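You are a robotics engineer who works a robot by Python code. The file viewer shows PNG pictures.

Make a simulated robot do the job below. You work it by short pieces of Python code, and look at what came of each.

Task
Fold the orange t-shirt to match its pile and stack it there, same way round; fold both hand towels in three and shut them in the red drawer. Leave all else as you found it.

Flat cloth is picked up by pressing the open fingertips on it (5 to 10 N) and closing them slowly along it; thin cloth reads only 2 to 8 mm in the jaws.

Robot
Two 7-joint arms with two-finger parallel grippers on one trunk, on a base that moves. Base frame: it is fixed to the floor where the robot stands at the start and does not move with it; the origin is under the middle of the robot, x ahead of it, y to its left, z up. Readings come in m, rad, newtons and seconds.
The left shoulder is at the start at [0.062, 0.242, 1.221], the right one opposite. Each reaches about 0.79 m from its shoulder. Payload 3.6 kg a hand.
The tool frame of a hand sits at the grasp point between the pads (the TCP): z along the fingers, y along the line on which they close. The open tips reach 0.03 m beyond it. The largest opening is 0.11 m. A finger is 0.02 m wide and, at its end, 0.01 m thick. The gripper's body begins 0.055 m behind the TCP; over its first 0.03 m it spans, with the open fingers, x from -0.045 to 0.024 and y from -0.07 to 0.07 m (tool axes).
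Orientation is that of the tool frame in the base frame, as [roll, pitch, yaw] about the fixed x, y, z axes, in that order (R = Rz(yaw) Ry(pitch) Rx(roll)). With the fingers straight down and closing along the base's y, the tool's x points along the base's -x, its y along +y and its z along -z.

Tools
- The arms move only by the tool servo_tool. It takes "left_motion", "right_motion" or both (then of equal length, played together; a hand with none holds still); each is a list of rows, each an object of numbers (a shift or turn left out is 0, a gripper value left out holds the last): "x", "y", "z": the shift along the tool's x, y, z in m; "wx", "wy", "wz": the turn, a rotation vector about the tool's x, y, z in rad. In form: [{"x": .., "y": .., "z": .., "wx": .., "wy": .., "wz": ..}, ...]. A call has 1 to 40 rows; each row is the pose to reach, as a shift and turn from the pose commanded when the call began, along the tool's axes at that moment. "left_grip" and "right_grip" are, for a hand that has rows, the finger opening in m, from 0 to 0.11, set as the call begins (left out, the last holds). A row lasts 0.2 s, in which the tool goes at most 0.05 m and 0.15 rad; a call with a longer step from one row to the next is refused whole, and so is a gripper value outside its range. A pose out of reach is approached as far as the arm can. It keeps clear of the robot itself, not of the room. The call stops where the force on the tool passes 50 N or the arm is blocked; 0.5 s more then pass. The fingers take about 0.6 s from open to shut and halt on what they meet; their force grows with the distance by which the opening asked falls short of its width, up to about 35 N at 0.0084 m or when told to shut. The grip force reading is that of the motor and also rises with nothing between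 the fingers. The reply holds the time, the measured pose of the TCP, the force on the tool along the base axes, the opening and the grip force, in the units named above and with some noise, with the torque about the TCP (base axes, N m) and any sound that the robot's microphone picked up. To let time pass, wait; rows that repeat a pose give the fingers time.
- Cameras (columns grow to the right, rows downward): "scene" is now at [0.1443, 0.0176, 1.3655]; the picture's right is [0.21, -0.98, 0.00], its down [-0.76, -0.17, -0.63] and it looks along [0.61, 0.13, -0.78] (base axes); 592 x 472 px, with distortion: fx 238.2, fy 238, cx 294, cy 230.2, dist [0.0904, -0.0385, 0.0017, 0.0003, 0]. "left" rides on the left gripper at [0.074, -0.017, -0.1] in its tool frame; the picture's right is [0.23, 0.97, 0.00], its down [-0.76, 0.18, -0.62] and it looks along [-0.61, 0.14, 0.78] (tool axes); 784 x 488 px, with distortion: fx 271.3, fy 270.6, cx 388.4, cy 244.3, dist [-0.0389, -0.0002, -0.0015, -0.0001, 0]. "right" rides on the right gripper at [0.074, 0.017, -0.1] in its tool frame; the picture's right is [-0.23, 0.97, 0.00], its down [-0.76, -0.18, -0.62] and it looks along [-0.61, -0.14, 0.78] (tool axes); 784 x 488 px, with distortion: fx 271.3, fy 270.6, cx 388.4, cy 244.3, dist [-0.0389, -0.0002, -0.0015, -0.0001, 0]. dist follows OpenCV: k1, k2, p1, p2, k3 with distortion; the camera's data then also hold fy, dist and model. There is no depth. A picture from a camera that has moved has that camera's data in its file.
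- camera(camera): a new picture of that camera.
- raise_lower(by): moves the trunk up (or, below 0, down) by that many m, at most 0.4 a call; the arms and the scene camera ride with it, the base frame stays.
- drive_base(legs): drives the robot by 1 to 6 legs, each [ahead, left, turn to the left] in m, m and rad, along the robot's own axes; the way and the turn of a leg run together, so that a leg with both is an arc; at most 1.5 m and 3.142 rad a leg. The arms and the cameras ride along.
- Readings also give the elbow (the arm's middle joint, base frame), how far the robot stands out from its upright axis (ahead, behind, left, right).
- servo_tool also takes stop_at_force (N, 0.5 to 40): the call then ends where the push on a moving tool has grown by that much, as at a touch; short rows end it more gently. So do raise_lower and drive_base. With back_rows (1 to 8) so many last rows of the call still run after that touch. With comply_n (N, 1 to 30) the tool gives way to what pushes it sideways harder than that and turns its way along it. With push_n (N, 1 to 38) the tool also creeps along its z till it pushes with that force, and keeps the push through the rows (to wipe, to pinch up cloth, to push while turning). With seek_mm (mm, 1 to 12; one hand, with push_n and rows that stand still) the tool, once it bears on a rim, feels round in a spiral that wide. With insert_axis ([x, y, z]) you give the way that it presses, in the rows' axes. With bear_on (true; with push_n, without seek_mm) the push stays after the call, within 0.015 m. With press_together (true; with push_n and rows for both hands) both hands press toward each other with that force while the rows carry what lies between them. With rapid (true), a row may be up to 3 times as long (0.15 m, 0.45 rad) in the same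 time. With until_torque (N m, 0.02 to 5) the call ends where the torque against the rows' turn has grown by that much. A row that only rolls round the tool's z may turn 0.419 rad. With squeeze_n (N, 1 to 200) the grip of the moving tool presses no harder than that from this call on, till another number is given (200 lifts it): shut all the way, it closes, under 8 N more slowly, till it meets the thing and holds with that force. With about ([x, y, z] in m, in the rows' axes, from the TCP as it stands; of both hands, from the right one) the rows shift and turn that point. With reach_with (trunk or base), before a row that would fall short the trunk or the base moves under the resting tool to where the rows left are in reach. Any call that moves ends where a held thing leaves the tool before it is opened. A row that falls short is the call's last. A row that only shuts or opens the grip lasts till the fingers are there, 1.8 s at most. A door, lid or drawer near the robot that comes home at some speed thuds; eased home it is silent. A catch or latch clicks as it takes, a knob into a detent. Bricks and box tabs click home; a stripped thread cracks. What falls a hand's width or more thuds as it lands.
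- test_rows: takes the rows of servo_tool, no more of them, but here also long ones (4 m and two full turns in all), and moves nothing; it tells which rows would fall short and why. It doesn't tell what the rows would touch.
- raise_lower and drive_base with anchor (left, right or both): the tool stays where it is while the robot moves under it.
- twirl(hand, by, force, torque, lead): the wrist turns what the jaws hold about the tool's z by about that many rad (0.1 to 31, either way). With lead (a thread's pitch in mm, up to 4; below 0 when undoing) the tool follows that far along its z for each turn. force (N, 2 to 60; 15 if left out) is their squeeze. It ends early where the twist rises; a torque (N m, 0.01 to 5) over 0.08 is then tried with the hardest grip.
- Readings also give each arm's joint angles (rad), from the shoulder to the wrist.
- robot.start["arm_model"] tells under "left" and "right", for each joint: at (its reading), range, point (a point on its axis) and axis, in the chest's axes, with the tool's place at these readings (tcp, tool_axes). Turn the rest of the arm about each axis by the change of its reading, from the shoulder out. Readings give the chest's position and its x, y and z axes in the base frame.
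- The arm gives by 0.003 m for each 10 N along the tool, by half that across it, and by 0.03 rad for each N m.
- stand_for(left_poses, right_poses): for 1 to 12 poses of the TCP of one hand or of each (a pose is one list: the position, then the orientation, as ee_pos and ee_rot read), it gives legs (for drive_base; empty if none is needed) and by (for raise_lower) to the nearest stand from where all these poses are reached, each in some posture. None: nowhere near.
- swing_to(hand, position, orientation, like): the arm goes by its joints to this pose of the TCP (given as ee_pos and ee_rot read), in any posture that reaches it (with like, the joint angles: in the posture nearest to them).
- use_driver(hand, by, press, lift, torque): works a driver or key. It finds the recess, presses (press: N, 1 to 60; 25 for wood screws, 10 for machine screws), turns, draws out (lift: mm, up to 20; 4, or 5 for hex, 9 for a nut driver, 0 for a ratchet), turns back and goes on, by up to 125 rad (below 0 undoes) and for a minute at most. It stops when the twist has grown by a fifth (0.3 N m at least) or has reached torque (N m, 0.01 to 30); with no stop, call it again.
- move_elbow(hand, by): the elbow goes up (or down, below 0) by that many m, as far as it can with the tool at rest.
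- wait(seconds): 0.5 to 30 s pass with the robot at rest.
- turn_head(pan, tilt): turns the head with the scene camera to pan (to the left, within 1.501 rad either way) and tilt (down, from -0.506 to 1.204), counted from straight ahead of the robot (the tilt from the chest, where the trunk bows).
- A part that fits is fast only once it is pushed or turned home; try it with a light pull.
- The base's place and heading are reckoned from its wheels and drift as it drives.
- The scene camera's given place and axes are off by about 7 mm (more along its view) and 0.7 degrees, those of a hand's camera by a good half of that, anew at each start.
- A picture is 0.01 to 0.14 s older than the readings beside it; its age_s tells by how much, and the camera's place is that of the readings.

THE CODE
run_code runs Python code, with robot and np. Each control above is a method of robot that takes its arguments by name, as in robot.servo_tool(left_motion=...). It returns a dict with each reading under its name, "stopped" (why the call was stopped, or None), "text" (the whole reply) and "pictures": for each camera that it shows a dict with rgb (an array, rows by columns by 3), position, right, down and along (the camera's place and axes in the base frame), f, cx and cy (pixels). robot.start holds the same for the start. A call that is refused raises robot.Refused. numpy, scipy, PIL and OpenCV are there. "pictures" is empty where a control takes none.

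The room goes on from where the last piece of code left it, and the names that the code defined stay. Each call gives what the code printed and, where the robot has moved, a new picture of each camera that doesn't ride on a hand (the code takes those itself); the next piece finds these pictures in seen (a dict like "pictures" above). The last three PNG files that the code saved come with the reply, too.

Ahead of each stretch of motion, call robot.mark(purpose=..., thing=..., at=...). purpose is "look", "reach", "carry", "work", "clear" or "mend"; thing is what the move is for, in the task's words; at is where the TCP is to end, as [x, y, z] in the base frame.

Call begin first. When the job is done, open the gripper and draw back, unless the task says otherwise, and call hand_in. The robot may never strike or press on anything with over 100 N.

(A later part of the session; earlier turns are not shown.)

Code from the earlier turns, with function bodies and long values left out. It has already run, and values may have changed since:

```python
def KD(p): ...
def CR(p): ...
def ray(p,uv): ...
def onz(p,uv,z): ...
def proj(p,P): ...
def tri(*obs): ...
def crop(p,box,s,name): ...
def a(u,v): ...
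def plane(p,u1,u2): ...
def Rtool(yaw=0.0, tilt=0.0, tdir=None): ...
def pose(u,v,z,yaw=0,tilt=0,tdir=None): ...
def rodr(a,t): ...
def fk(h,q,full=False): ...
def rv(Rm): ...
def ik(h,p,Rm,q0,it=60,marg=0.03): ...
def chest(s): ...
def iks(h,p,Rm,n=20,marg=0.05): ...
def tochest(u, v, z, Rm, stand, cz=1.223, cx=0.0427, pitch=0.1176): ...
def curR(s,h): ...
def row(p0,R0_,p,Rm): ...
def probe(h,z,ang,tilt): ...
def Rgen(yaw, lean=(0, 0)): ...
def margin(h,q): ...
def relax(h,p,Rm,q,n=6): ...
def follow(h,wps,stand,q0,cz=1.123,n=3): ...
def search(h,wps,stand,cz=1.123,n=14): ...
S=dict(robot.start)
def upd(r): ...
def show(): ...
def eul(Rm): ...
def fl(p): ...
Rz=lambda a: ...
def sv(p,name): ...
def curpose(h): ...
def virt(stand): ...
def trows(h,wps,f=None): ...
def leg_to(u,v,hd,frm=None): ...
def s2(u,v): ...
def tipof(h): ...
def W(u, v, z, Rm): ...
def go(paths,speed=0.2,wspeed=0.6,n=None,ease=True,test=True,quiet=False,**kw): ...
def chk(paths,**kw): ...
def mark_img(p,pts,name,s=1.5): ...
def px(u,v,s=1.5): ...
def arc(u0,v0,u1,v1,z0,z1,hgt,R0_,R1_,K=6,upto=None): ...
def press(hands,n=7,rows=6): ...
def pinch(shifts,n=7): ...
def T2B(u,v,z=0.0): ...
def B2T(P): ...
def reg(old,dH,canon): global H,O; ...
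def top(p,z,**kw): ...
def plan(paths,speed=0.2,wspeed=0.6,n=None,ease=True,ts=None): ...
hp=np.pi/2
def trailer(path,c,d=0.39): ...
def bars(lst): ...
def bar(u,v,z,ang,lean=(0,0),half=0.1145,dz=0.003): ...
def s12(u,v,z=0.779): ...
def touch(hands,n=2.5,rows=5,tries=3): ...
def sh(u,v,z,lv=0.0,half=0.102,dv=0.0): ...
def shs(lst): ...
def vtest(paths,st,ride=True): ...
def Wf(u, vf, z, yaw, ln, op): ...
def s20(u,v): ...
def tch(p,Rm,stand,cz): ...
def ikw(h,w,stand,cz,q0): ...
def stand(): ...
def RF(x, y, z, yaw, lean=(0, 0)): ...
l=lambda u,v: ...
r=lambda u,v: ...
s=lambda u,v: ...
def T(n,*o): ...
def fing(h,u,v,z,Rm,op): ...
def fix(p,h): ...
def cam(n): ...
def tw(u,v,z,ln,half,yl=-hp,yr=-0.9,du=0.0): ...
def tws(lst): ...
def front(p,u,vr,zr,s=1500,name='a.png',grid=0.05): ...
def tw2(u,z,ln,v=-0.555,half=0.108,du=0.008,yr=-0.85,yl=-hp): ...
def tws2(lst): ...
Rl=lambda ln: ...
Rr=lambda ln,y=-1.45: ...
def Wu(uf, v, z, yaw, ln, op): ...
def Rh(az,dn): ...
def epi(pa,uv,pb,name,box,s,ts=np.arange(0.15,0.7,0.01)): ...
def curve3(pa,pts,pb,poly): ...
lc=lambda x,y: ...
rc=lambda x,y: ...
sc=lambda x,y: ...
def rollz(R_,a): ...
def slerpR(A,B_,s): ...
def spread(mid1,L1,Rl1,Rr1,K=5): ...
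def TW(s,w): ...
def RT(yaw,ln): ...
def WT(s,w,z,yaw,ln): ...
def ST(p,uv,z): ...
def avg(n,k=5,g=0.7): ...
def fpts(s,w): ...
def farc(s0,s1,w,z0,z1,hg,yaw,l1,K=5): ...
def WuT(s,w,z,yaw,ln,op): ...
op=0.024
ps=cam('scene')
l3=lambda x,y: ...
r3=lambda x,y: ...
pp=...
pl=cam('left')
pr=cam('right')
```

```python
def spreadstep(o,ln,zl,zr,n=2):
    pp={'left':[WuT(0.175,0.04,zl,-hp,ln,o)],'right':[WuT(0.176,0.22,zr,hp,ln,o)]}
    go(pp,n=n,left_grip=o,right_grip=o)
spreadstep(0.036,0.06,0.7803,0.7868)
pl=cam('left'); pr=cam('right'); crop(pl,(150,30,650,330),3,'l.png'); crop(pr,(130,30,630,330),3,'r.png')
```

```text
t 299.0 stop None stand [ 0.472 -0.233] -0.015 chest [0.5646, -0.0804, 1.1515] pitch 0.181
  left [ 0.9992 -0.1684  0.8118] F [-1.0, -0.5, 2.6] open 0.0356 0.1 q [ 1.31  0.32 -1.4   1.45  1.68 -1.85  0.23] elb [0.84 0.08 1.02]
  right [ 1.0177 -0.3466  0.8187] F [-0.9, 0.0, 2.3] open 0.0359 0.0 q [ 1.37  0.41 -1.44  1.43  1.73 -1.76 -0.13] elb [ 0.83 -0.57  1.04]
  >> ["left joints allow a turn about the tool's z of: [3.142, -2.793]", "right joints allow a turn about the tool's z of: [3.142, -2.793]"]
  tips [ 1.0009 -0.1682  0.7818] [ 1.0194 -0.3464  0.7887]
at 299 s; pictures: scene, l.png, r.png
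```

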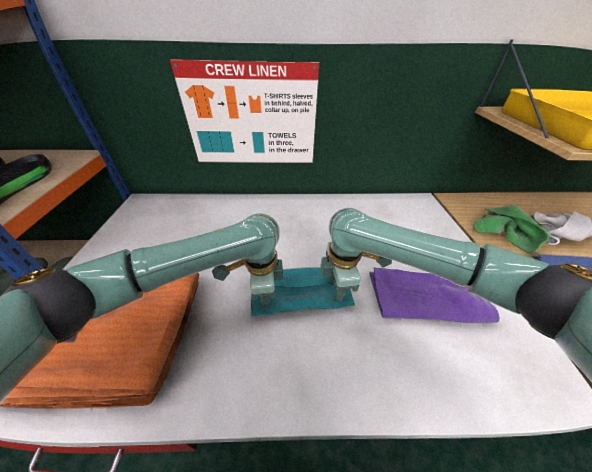

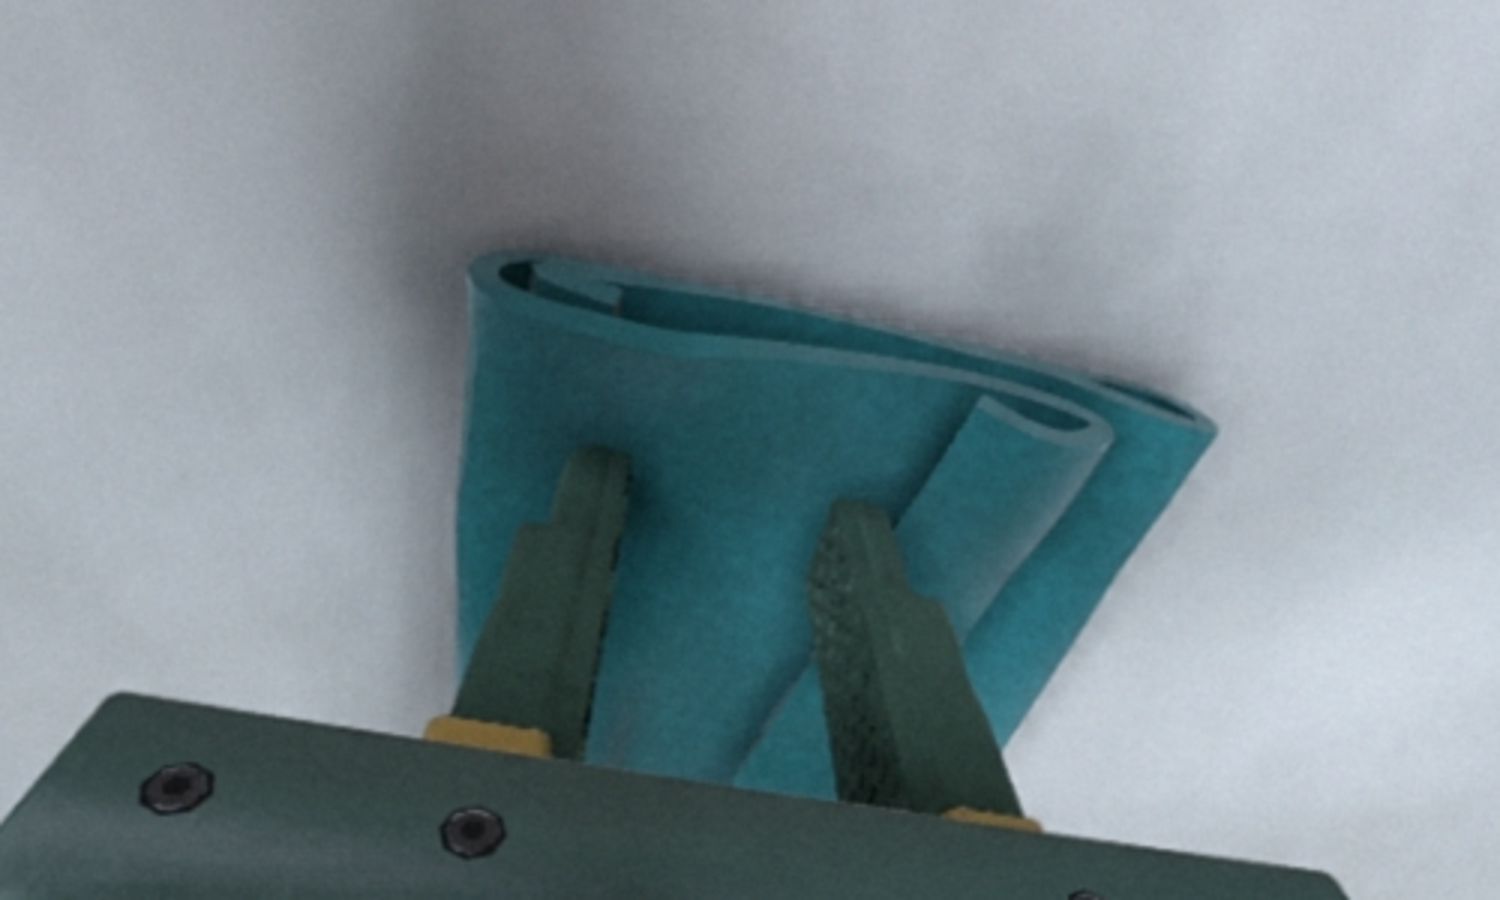

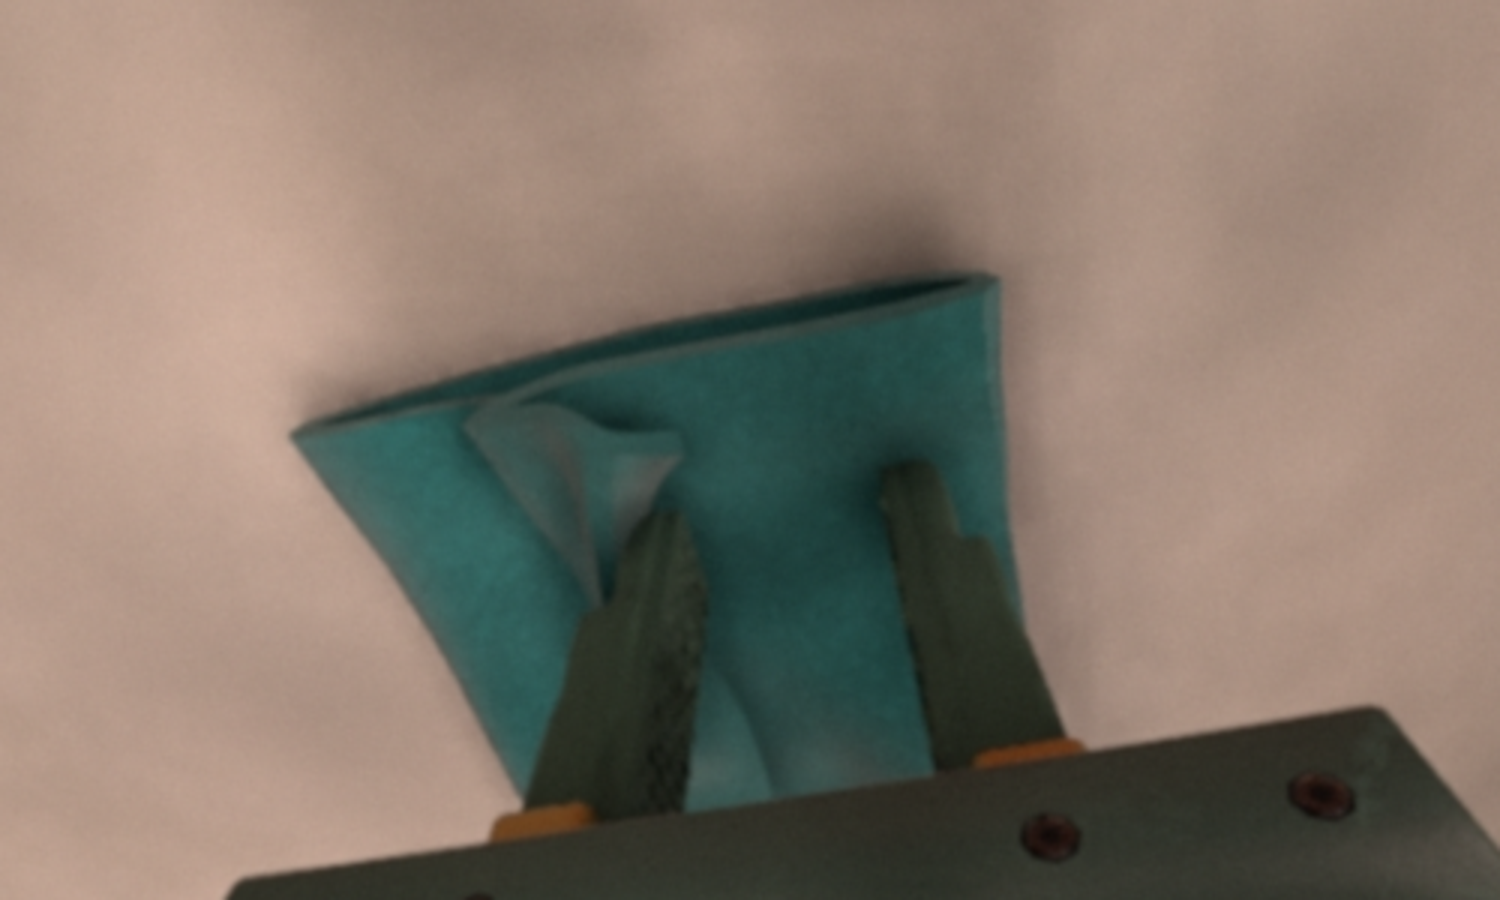

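```python
spreadstep(0.068,0.05,0.7803,0.7868)
pl=cam('left'); pr=cam('right'); crop(pl,(150,30,650,330),3,'l.png'); crop(pr,(130,30,630,330),3,'r.png')
ps=cam('scene'); crop(ps,(235,250,375,330),8,'c.png')
```

```text
t 299.8 stop None stand [ 0.472 -0.233] -0.015 chest [0.5647, -0.0805, 1.1515] pitch 0.181
  left [ 1.0163 -0.1664  0.8121] F [-1.0, -0.7, 3.3] open 0.0678 0.0 q [ 1.31  0.29 -1.38  1.36  1.69 -1.84  0.15] elb [0.84 0.07 1.02]
  right [ 1.0348 -0.3457  0.8183] F [-1.2, 0.6, 2.3] open 0.0678 0.1 q [ 1.38  0.37 -1.43  1.33  1.73 -1.75 -0.18] elb [ 0.83 -0.56  1.04]
  >> ["left joints allow a turn about the tool's z of: [3.142, -2.793]", "right joints allow a turn about the tool's z of: [3.142, -2.793]"]
  tips [ 1.0178 -0.1663  0.7821] [ 1.0363 -0.3454  0.7883]
at 300 s; pictures: scene, l.png, r.png, c.png
```

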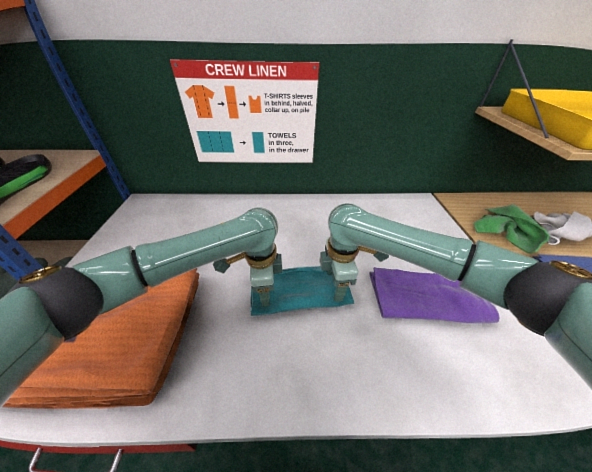

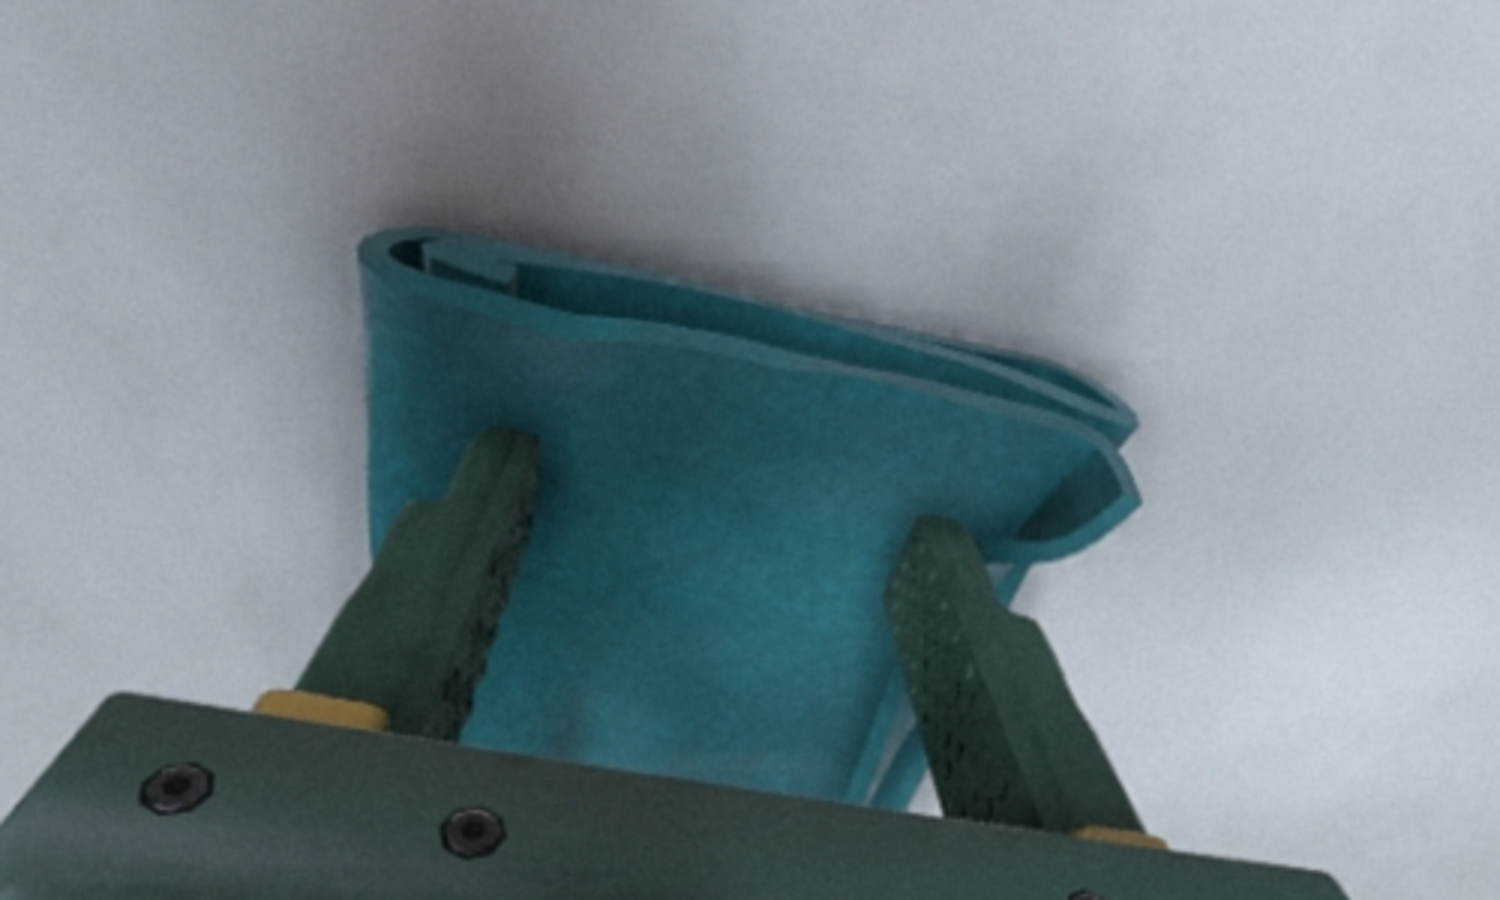

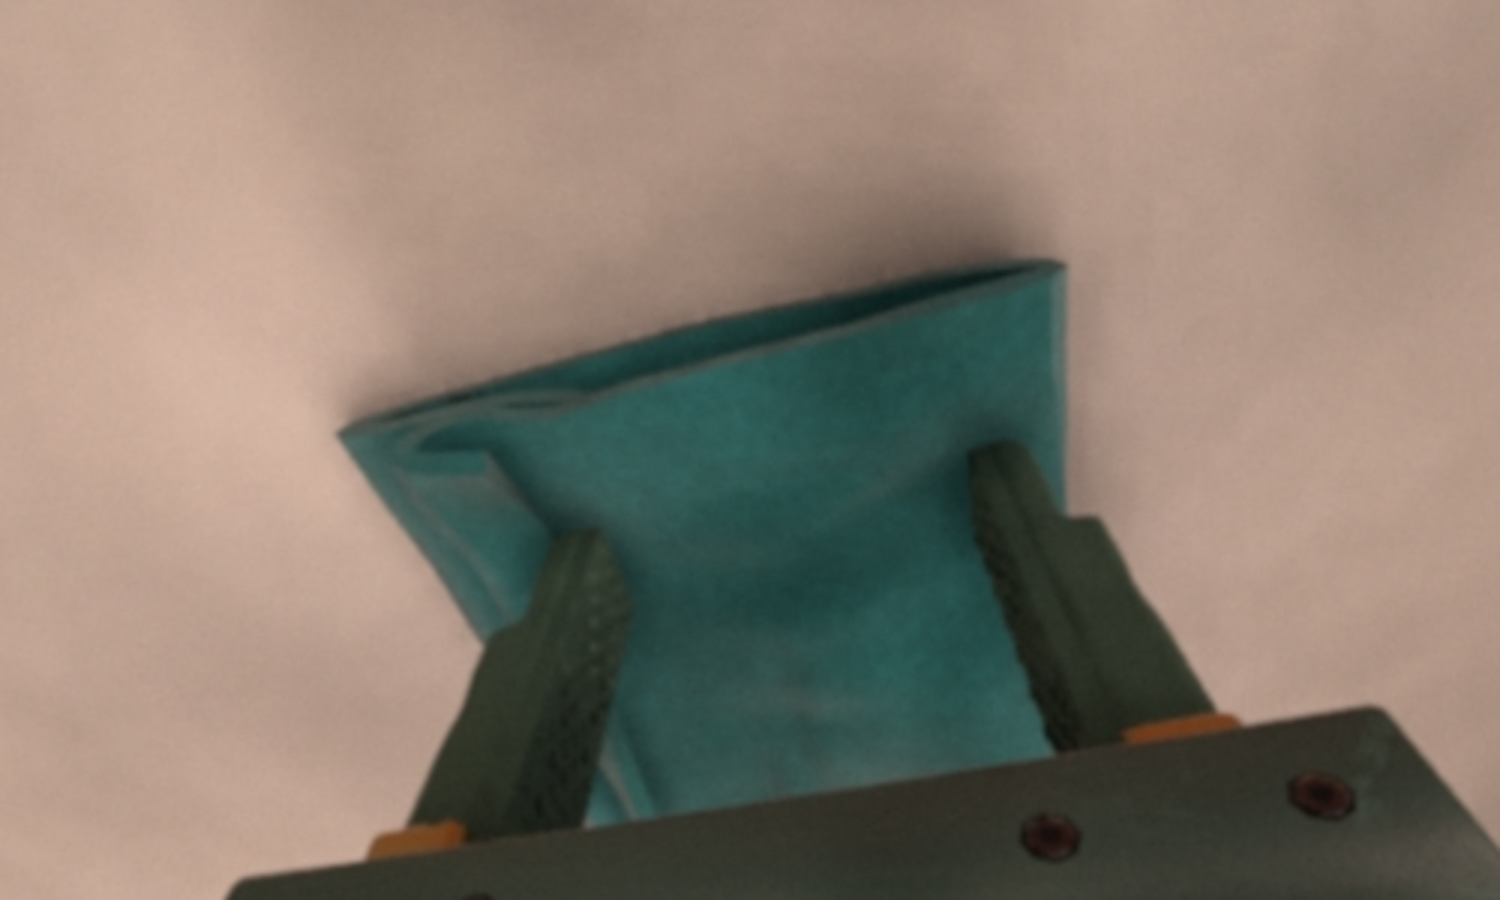

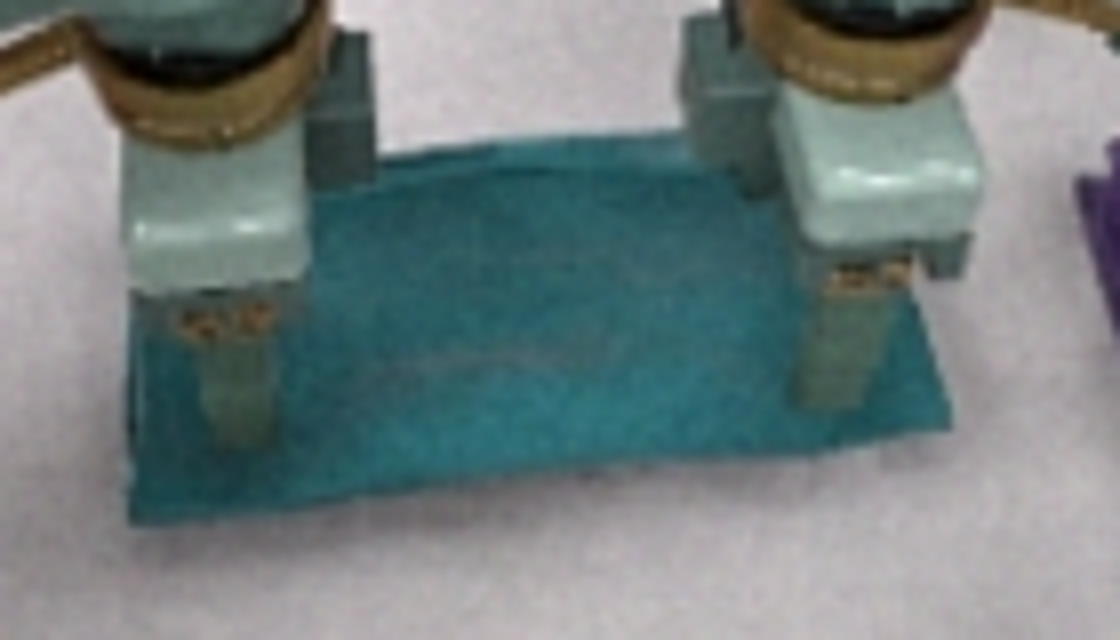

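```python
spreadstep(0.104,0.03,0.7803,0.7868)
pl=cam('left'); pr=cam('right'); crop(pl,(150,30,650,330),3,'l.png'); crop(pr,(130,30,630,330),3,'r.png')
ps=cam('scene'); crop(ps,(235,250,375,330),8,'c.png')
```

```text
t 300.7 stop None stand [ 0.472 -0.233] -0.015 chest [0.565, -0.0804, 1.1514] pitch 0.181
  left [ 1.0355 -0.1652  0.8127] F [-1.0, -0.2, 1.7] open 0.1036 0.0 q [ 1.33  0.24 -1.36  1.23  1.71 -1.84  0.08] elb [0.84 0.05 1.03]
  right [ 1.0532 -0.3435  0.8179] F [-0.6, 0.0, 0.6] open 0.1036 0.1 q [ 1.39  0.3  -1.41  1.2   1.75 -1.76 -0.26] elb [ 0.84 -0.54  1.04]
  >> ["left joints allow a turn about the tool's z of: [2.967, -2.967]", "right joints allow a turn about the tool's z of: [3.316, -2.618]"]
  tips [ 1.0362 -0.1649  0.7827] [ 1.0542 -0.3435  0.7879]
at 301 s; pictures: scene, l.png, r.png, c.png
```

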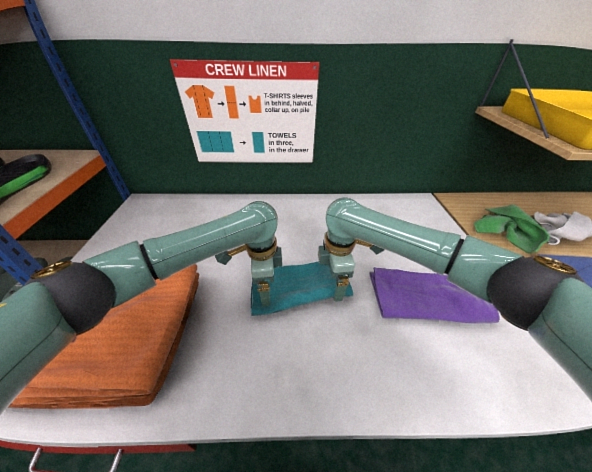

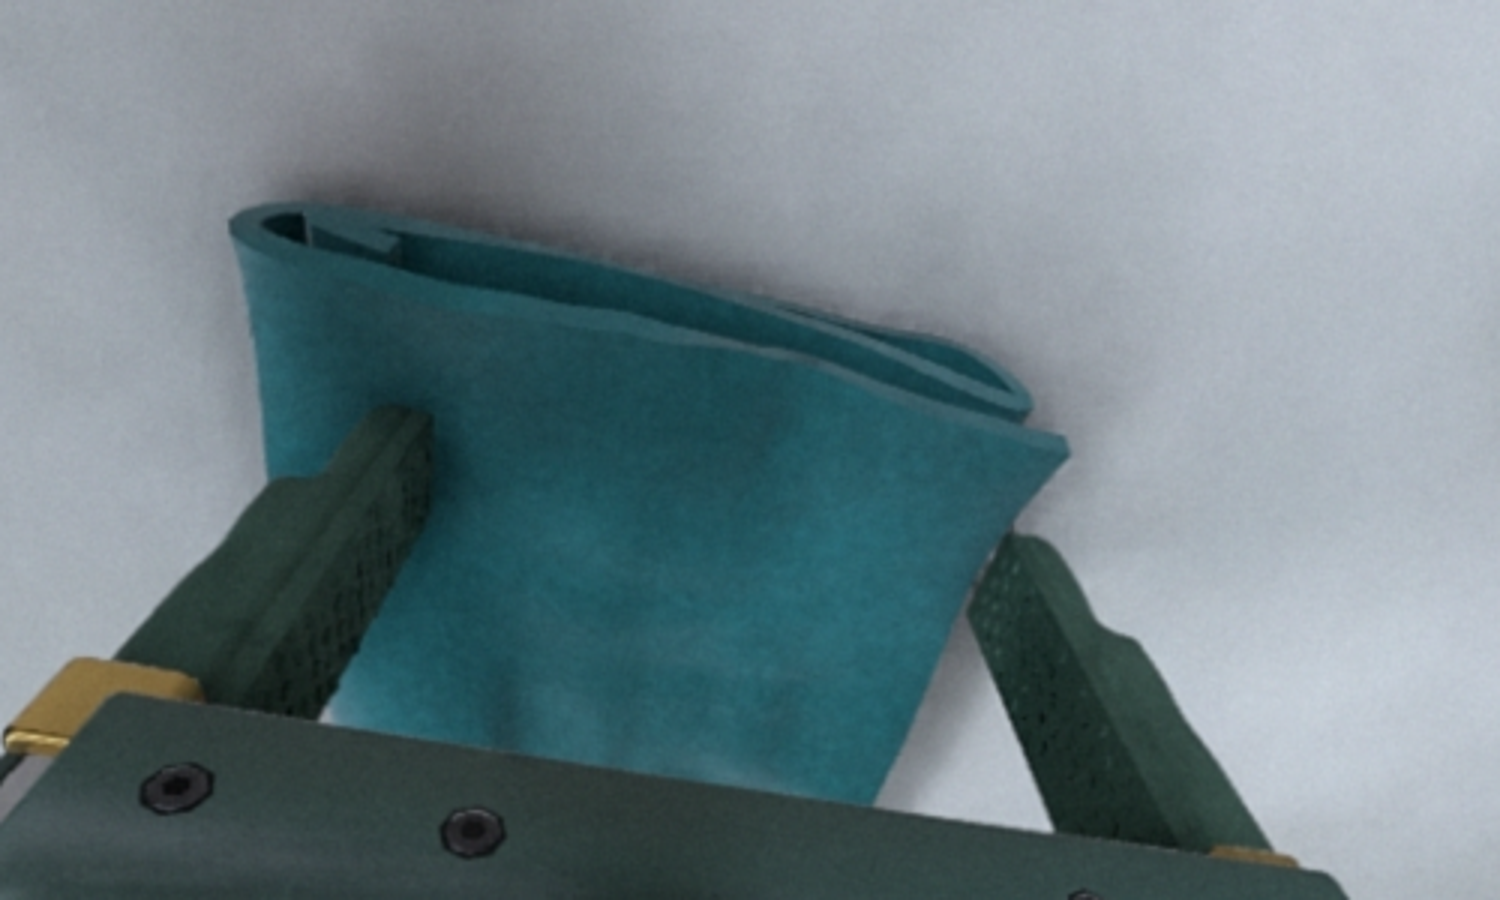

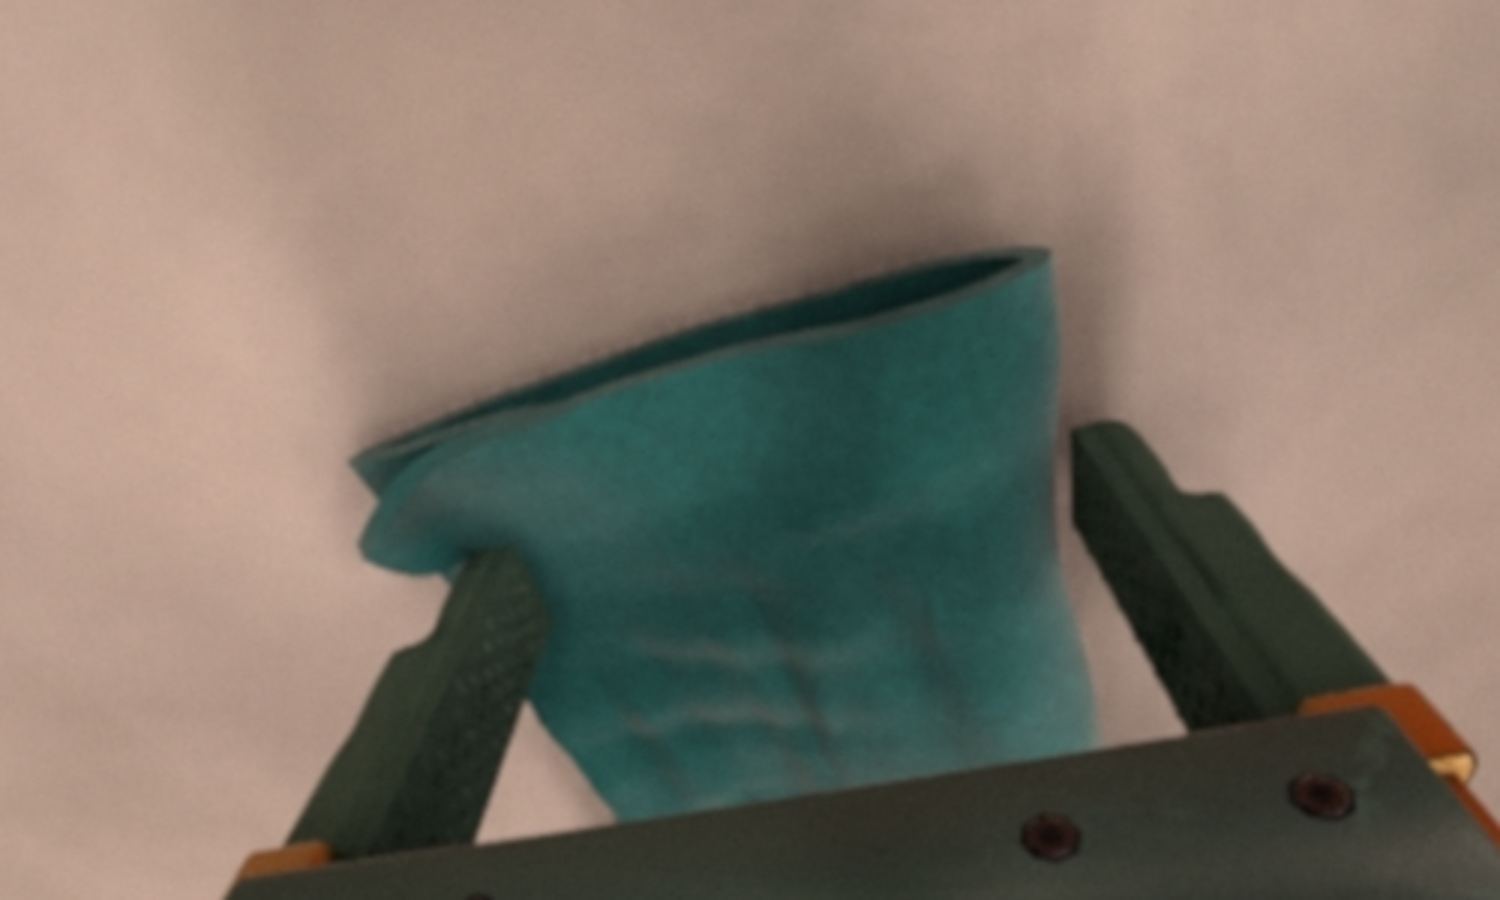

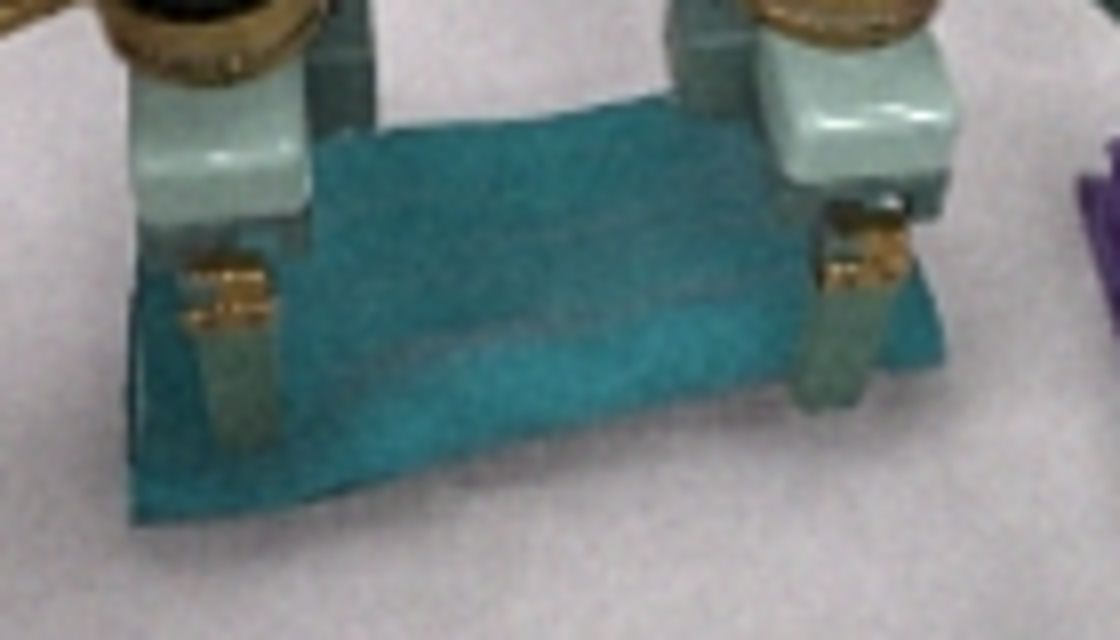

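```python
o=0.104
pp={'left':[WuT(0.175,0.04,0.790,-hp,0.03,o),WuT(0.175,0.04,0.80,-hp,0.03,o),WuT(0.175,0.04,0.815,-hp,0.03,o),WT(0.2,0.03,0.85,-hp,0.05)],
    'right':[WuT(0.179,0.222,0.7935,hp,0.03,o),WuT(0.19,0.224,0.7955,hp,0.03,o),WuT(0.198,0.224,0.815,hp,0.05,o),WT(0.22,0.235,0.85,hp,0.05)]}
chk(pp,speed=0.06)
robot.mark(purpose='clear',thing='teal hand towel',at=fl(pp['left'][-1][0]))
go(pp,speed=0.06)
print(S['text'])
pl=cam('left'); pr=cam('right'); crop(pl,(150,30,650,330),3,'l.png'); crop(pr,(130,30,630,330),3,'r.png')
ps=avg('scene',g=0.85); top(ps,0.785,ur=(0.85,1.2),vr=(-0.78,-0.05),s=2000,grid=0.05,name='a.png')
```

```text
8 every row is in reach
t 302.8 stop None stand [ 0.472 -0.233] -0.015 chest [0.5653, -0.0803, 1.1514] pitch 0.182
  left [ 1.0015 -0.1569  0.878 ] F [0.1, 0.0, 0.0] open 0.1036 0.1 q [ 1.44  0.37 -1.38  1.55  1.87 -1.98  0.33] elb [0.85 0.09 1.06]
  right [ 1.0414 -0.3604  0.8794] F [0.2, 0.1, -0.2] open 0.1038 0.0 q [ 1.48  0.42 -1.4   1.4   1.88 -1.89 -0.12] elb [ 0.84 -0.58  1.07]
  >> ["left joints allow a turn about the tool's z of: [3.491, -2.793]", "right joints allow a turn about the tool's z of: [3.665, -2.967]"]
  tips [ 1.0031 -0.1567  0.848 ] [ 1.0429 -0.3604  0.8494]
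clock: 302.8
left_ee_pos: [1.0047, 0.0872, 0.878]
left_ee_rot: [3.086, -0.001, 1.876]
left_contact_force: [0.1, 0.0, 0.0]
left_torque: [0.01, 0.02, 0.02]
left_opening: 0.1036
left_finger_force: 0.1
left_joint angles: [1.436, 0.372, -1.382, 1.55, 1.869, -1.976, 0.326]
left_elbow: [0.8029, 0.3012, 1.0589]
right_ee_pos: [1.0856, -0.1037, 0.8794]
right_ee_rot: [-3.091, -0.005, -1.271]
right_contact_force: [0.2, 0.1, -0.2]
right_torque: [-0.01, 0.03, 0.0]
right_opening: 0.1038
right_finger_force: 0.0
right_joint angles: [1.484, 0.417, -1.403, 1.396, 1.88, -1.887, -0.119]
right_elbow: [0.932, -0.3571, 1.0741]
left joints allow a turn about the tool's z of: [3.491, -2.793]
right joints allow a turn about the tool's z of: [3.665, -2.967]
trunk travel left (down, up): [-0.265, 0.498]
robot x, y, heading: [0.5026, -0.0957, 0.192]
stands out: [0.64, 0.32, 0.4, 0.41]
chest position: [0.5653, -0.0803, 1.1514]
chest axes: [[0.965, 0.189, -0.1817], [-0.1922, 0.9813, -0.0001], [0.1783, 0.035, 0.9833]]
head pan, tilt: [0.0, 0.719]
at 303 s; pictures: scene, l.png, r.png, a.png
```

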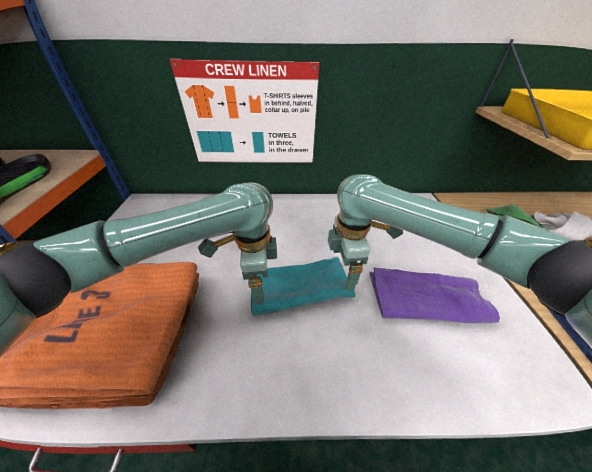

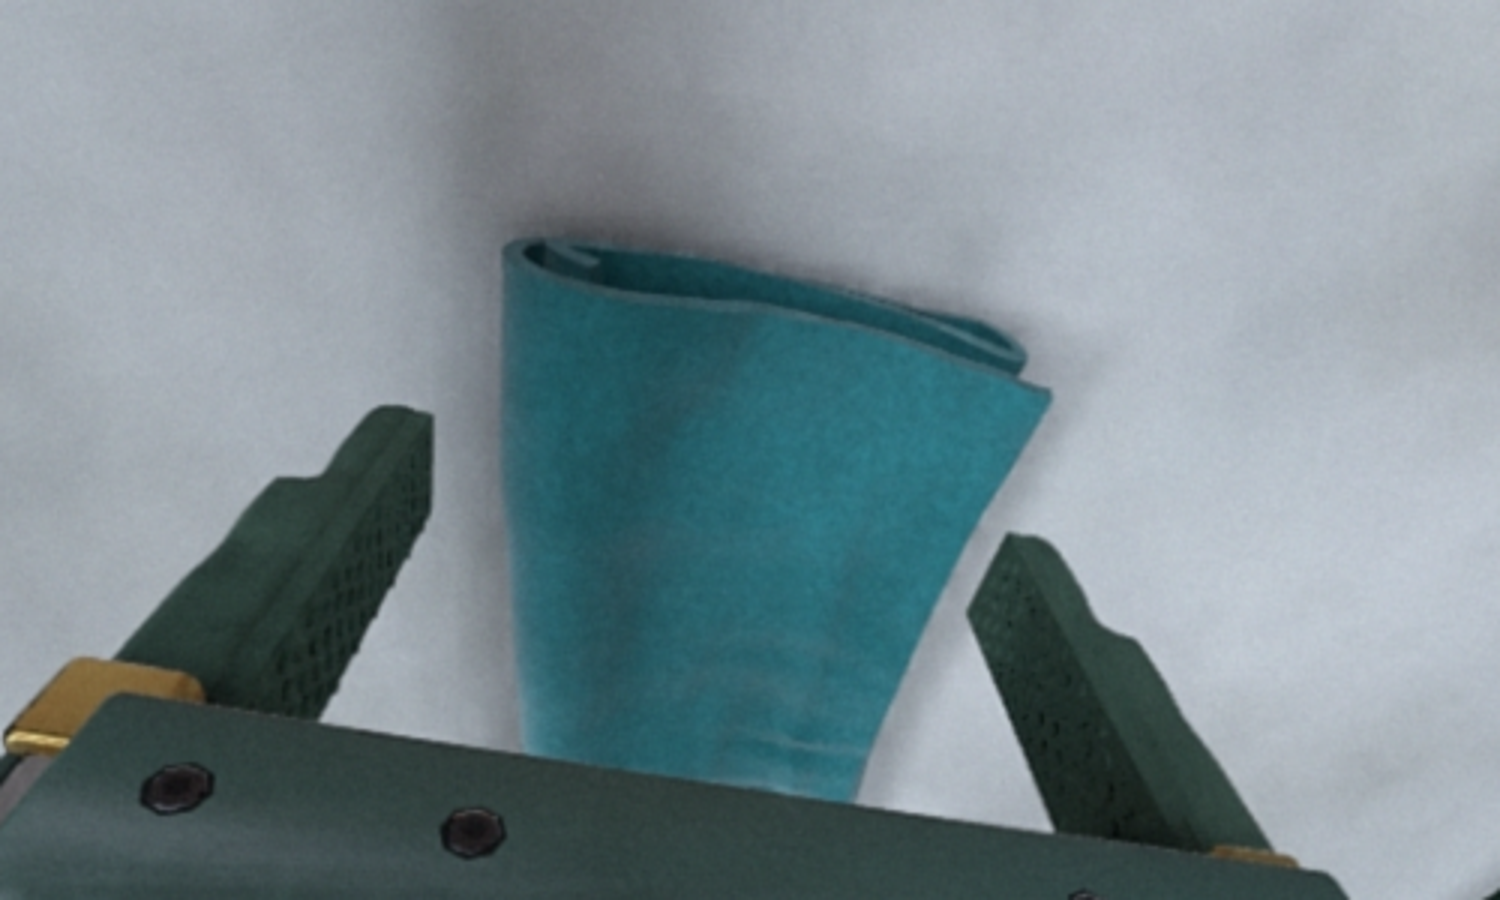

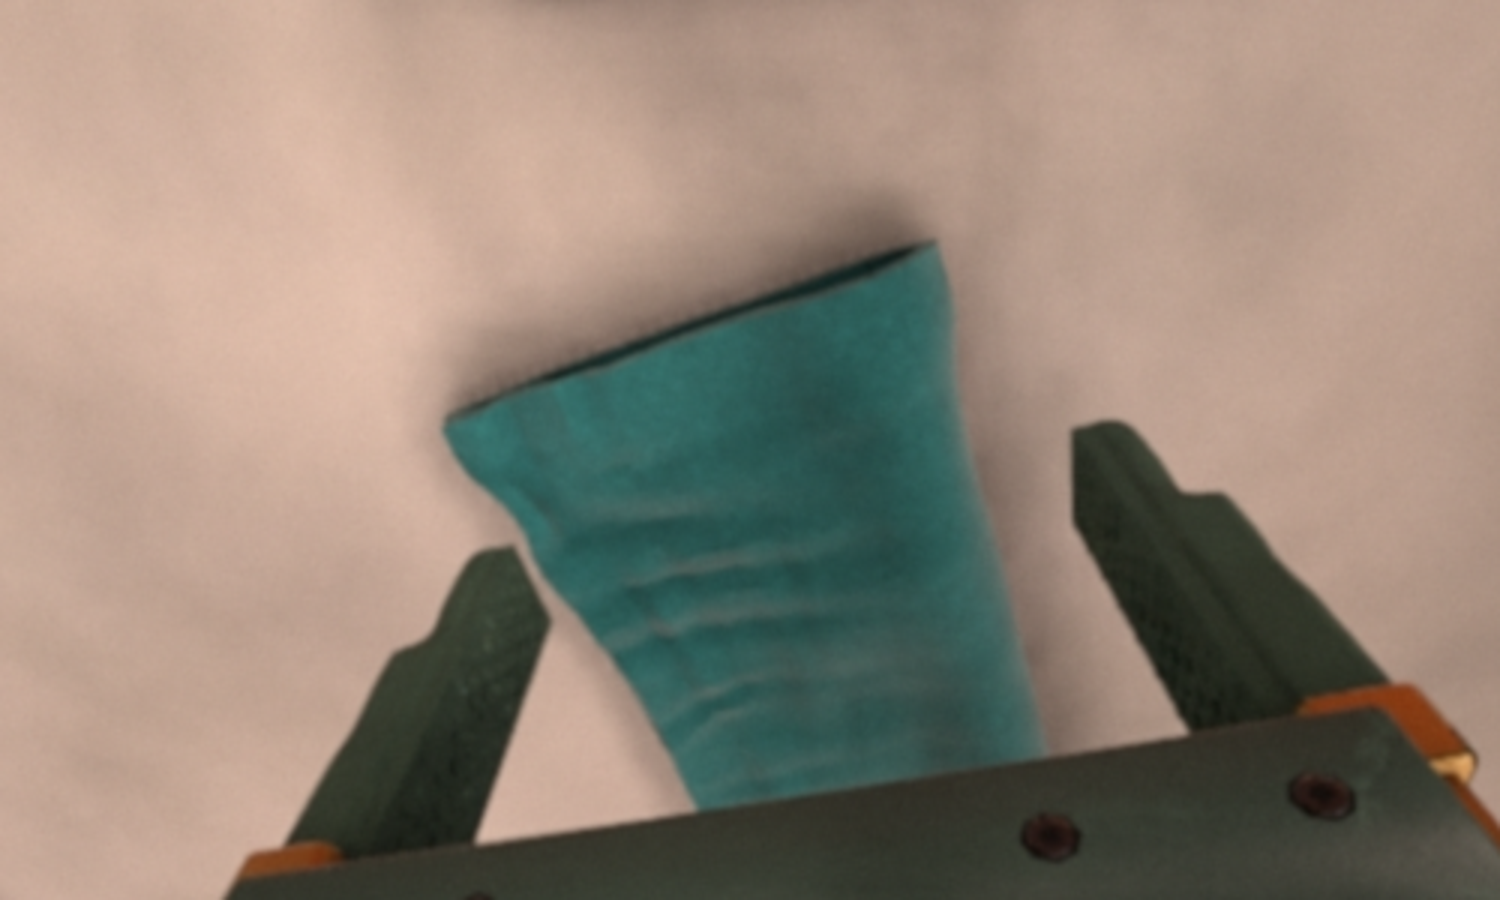

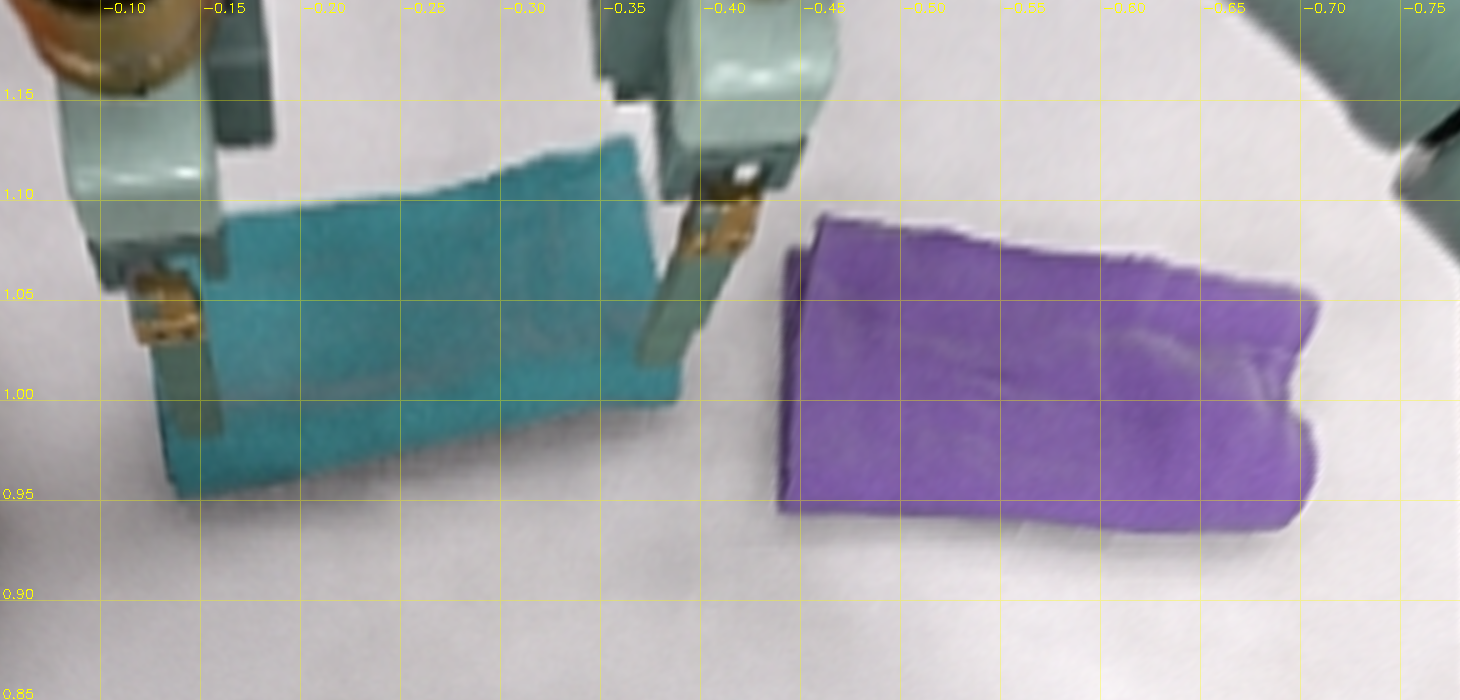

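```python
pp={'left':[RF(0.47,0.16,0.97,-hp,(0.45,0))],'right':[RF(0.45,-0.22,0.97,hp,(0.2,0))]}
robot.mark(purpose='clear',thing='teal hand towel',at=fl(pp['left'][-1][0]))
go(pp,speed=0.2,left_grip=0.05,right_grip=0.06,quiet=True)
ps_a=cam('scene'); pl_a=cam('left')
robot.mark(purpose='reach',thing='red drawer',at=fl(T2B(0.70,0.18,0.67)))
upd(robot.drive_base(legs=[leg_to(0.09,0.04,0.0)])); show()
ps=avg('scene',g=0.85); pl=cam('left'); pr=cam('right')
top(ps,0.773,ur=(0.55,1.2),vr=(-0.9,0.5),s=1100,grid=0.05,name='a.png'); sv(pl,'l.png'); sv(pr,'r.png')
```

```text
t 308.2 stop None stand [0.079 0.039] -0.003 chest [0.1242, 0.106, 1.1514] pitch 0.182
  left [0.5357 0.1972 0.997 ] F [0.0, 0.4, -0.6] open 0.0499 0.1 q [ 1.63  0.78 -1.36  2.29  1.83 -2.06  0.58] elb [0.41 0.48 1.13]
  right [ 0.522  -0.1832  0.9993] F [0.1, 0.4, -0.6] open 0.0596 0.0 q [ 1.72  0.97 -1.4   2.2   2.12 -1.99  0.3 ] elb [ 0.36 -0.44  1.15]
at 308 s; pictures: scene, a.png, l.png, r.png
```

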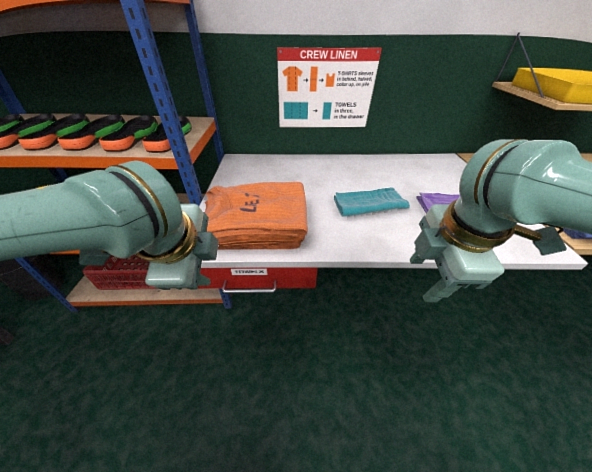

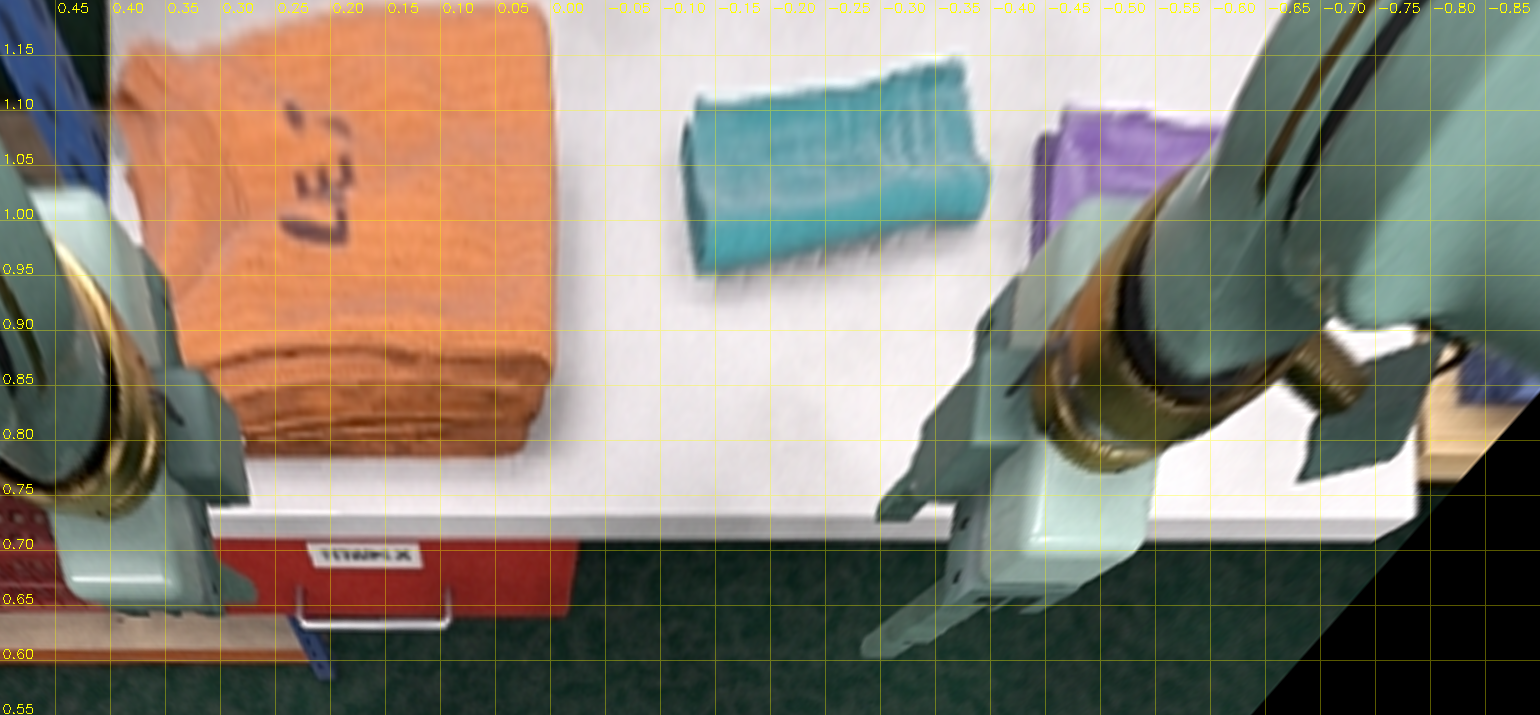

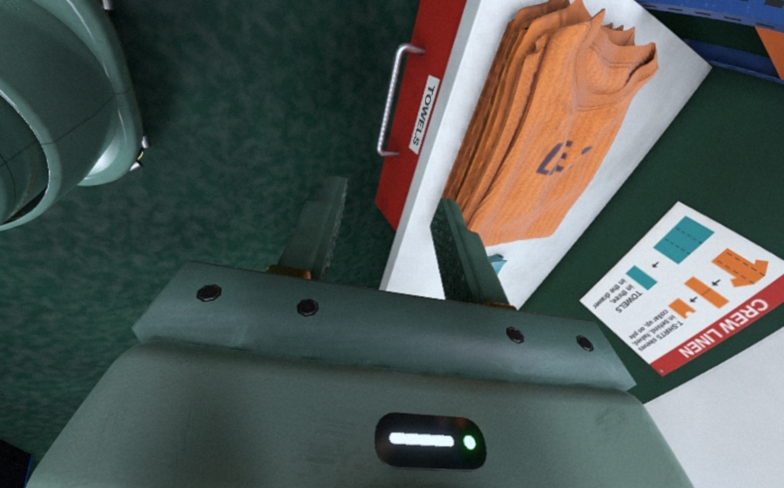

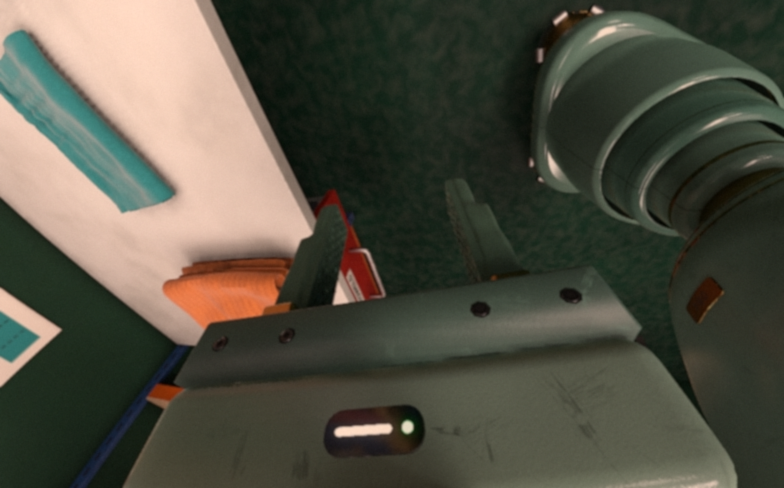

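```python
crop(ps,(195,255,335,305),10,'c.png'); crop(pl,(350,20,470,250),5,'l.png')
psD,plD,prD=ps,pl,pr
```

```text
at 308 s; pictures: c.png, l.png
```

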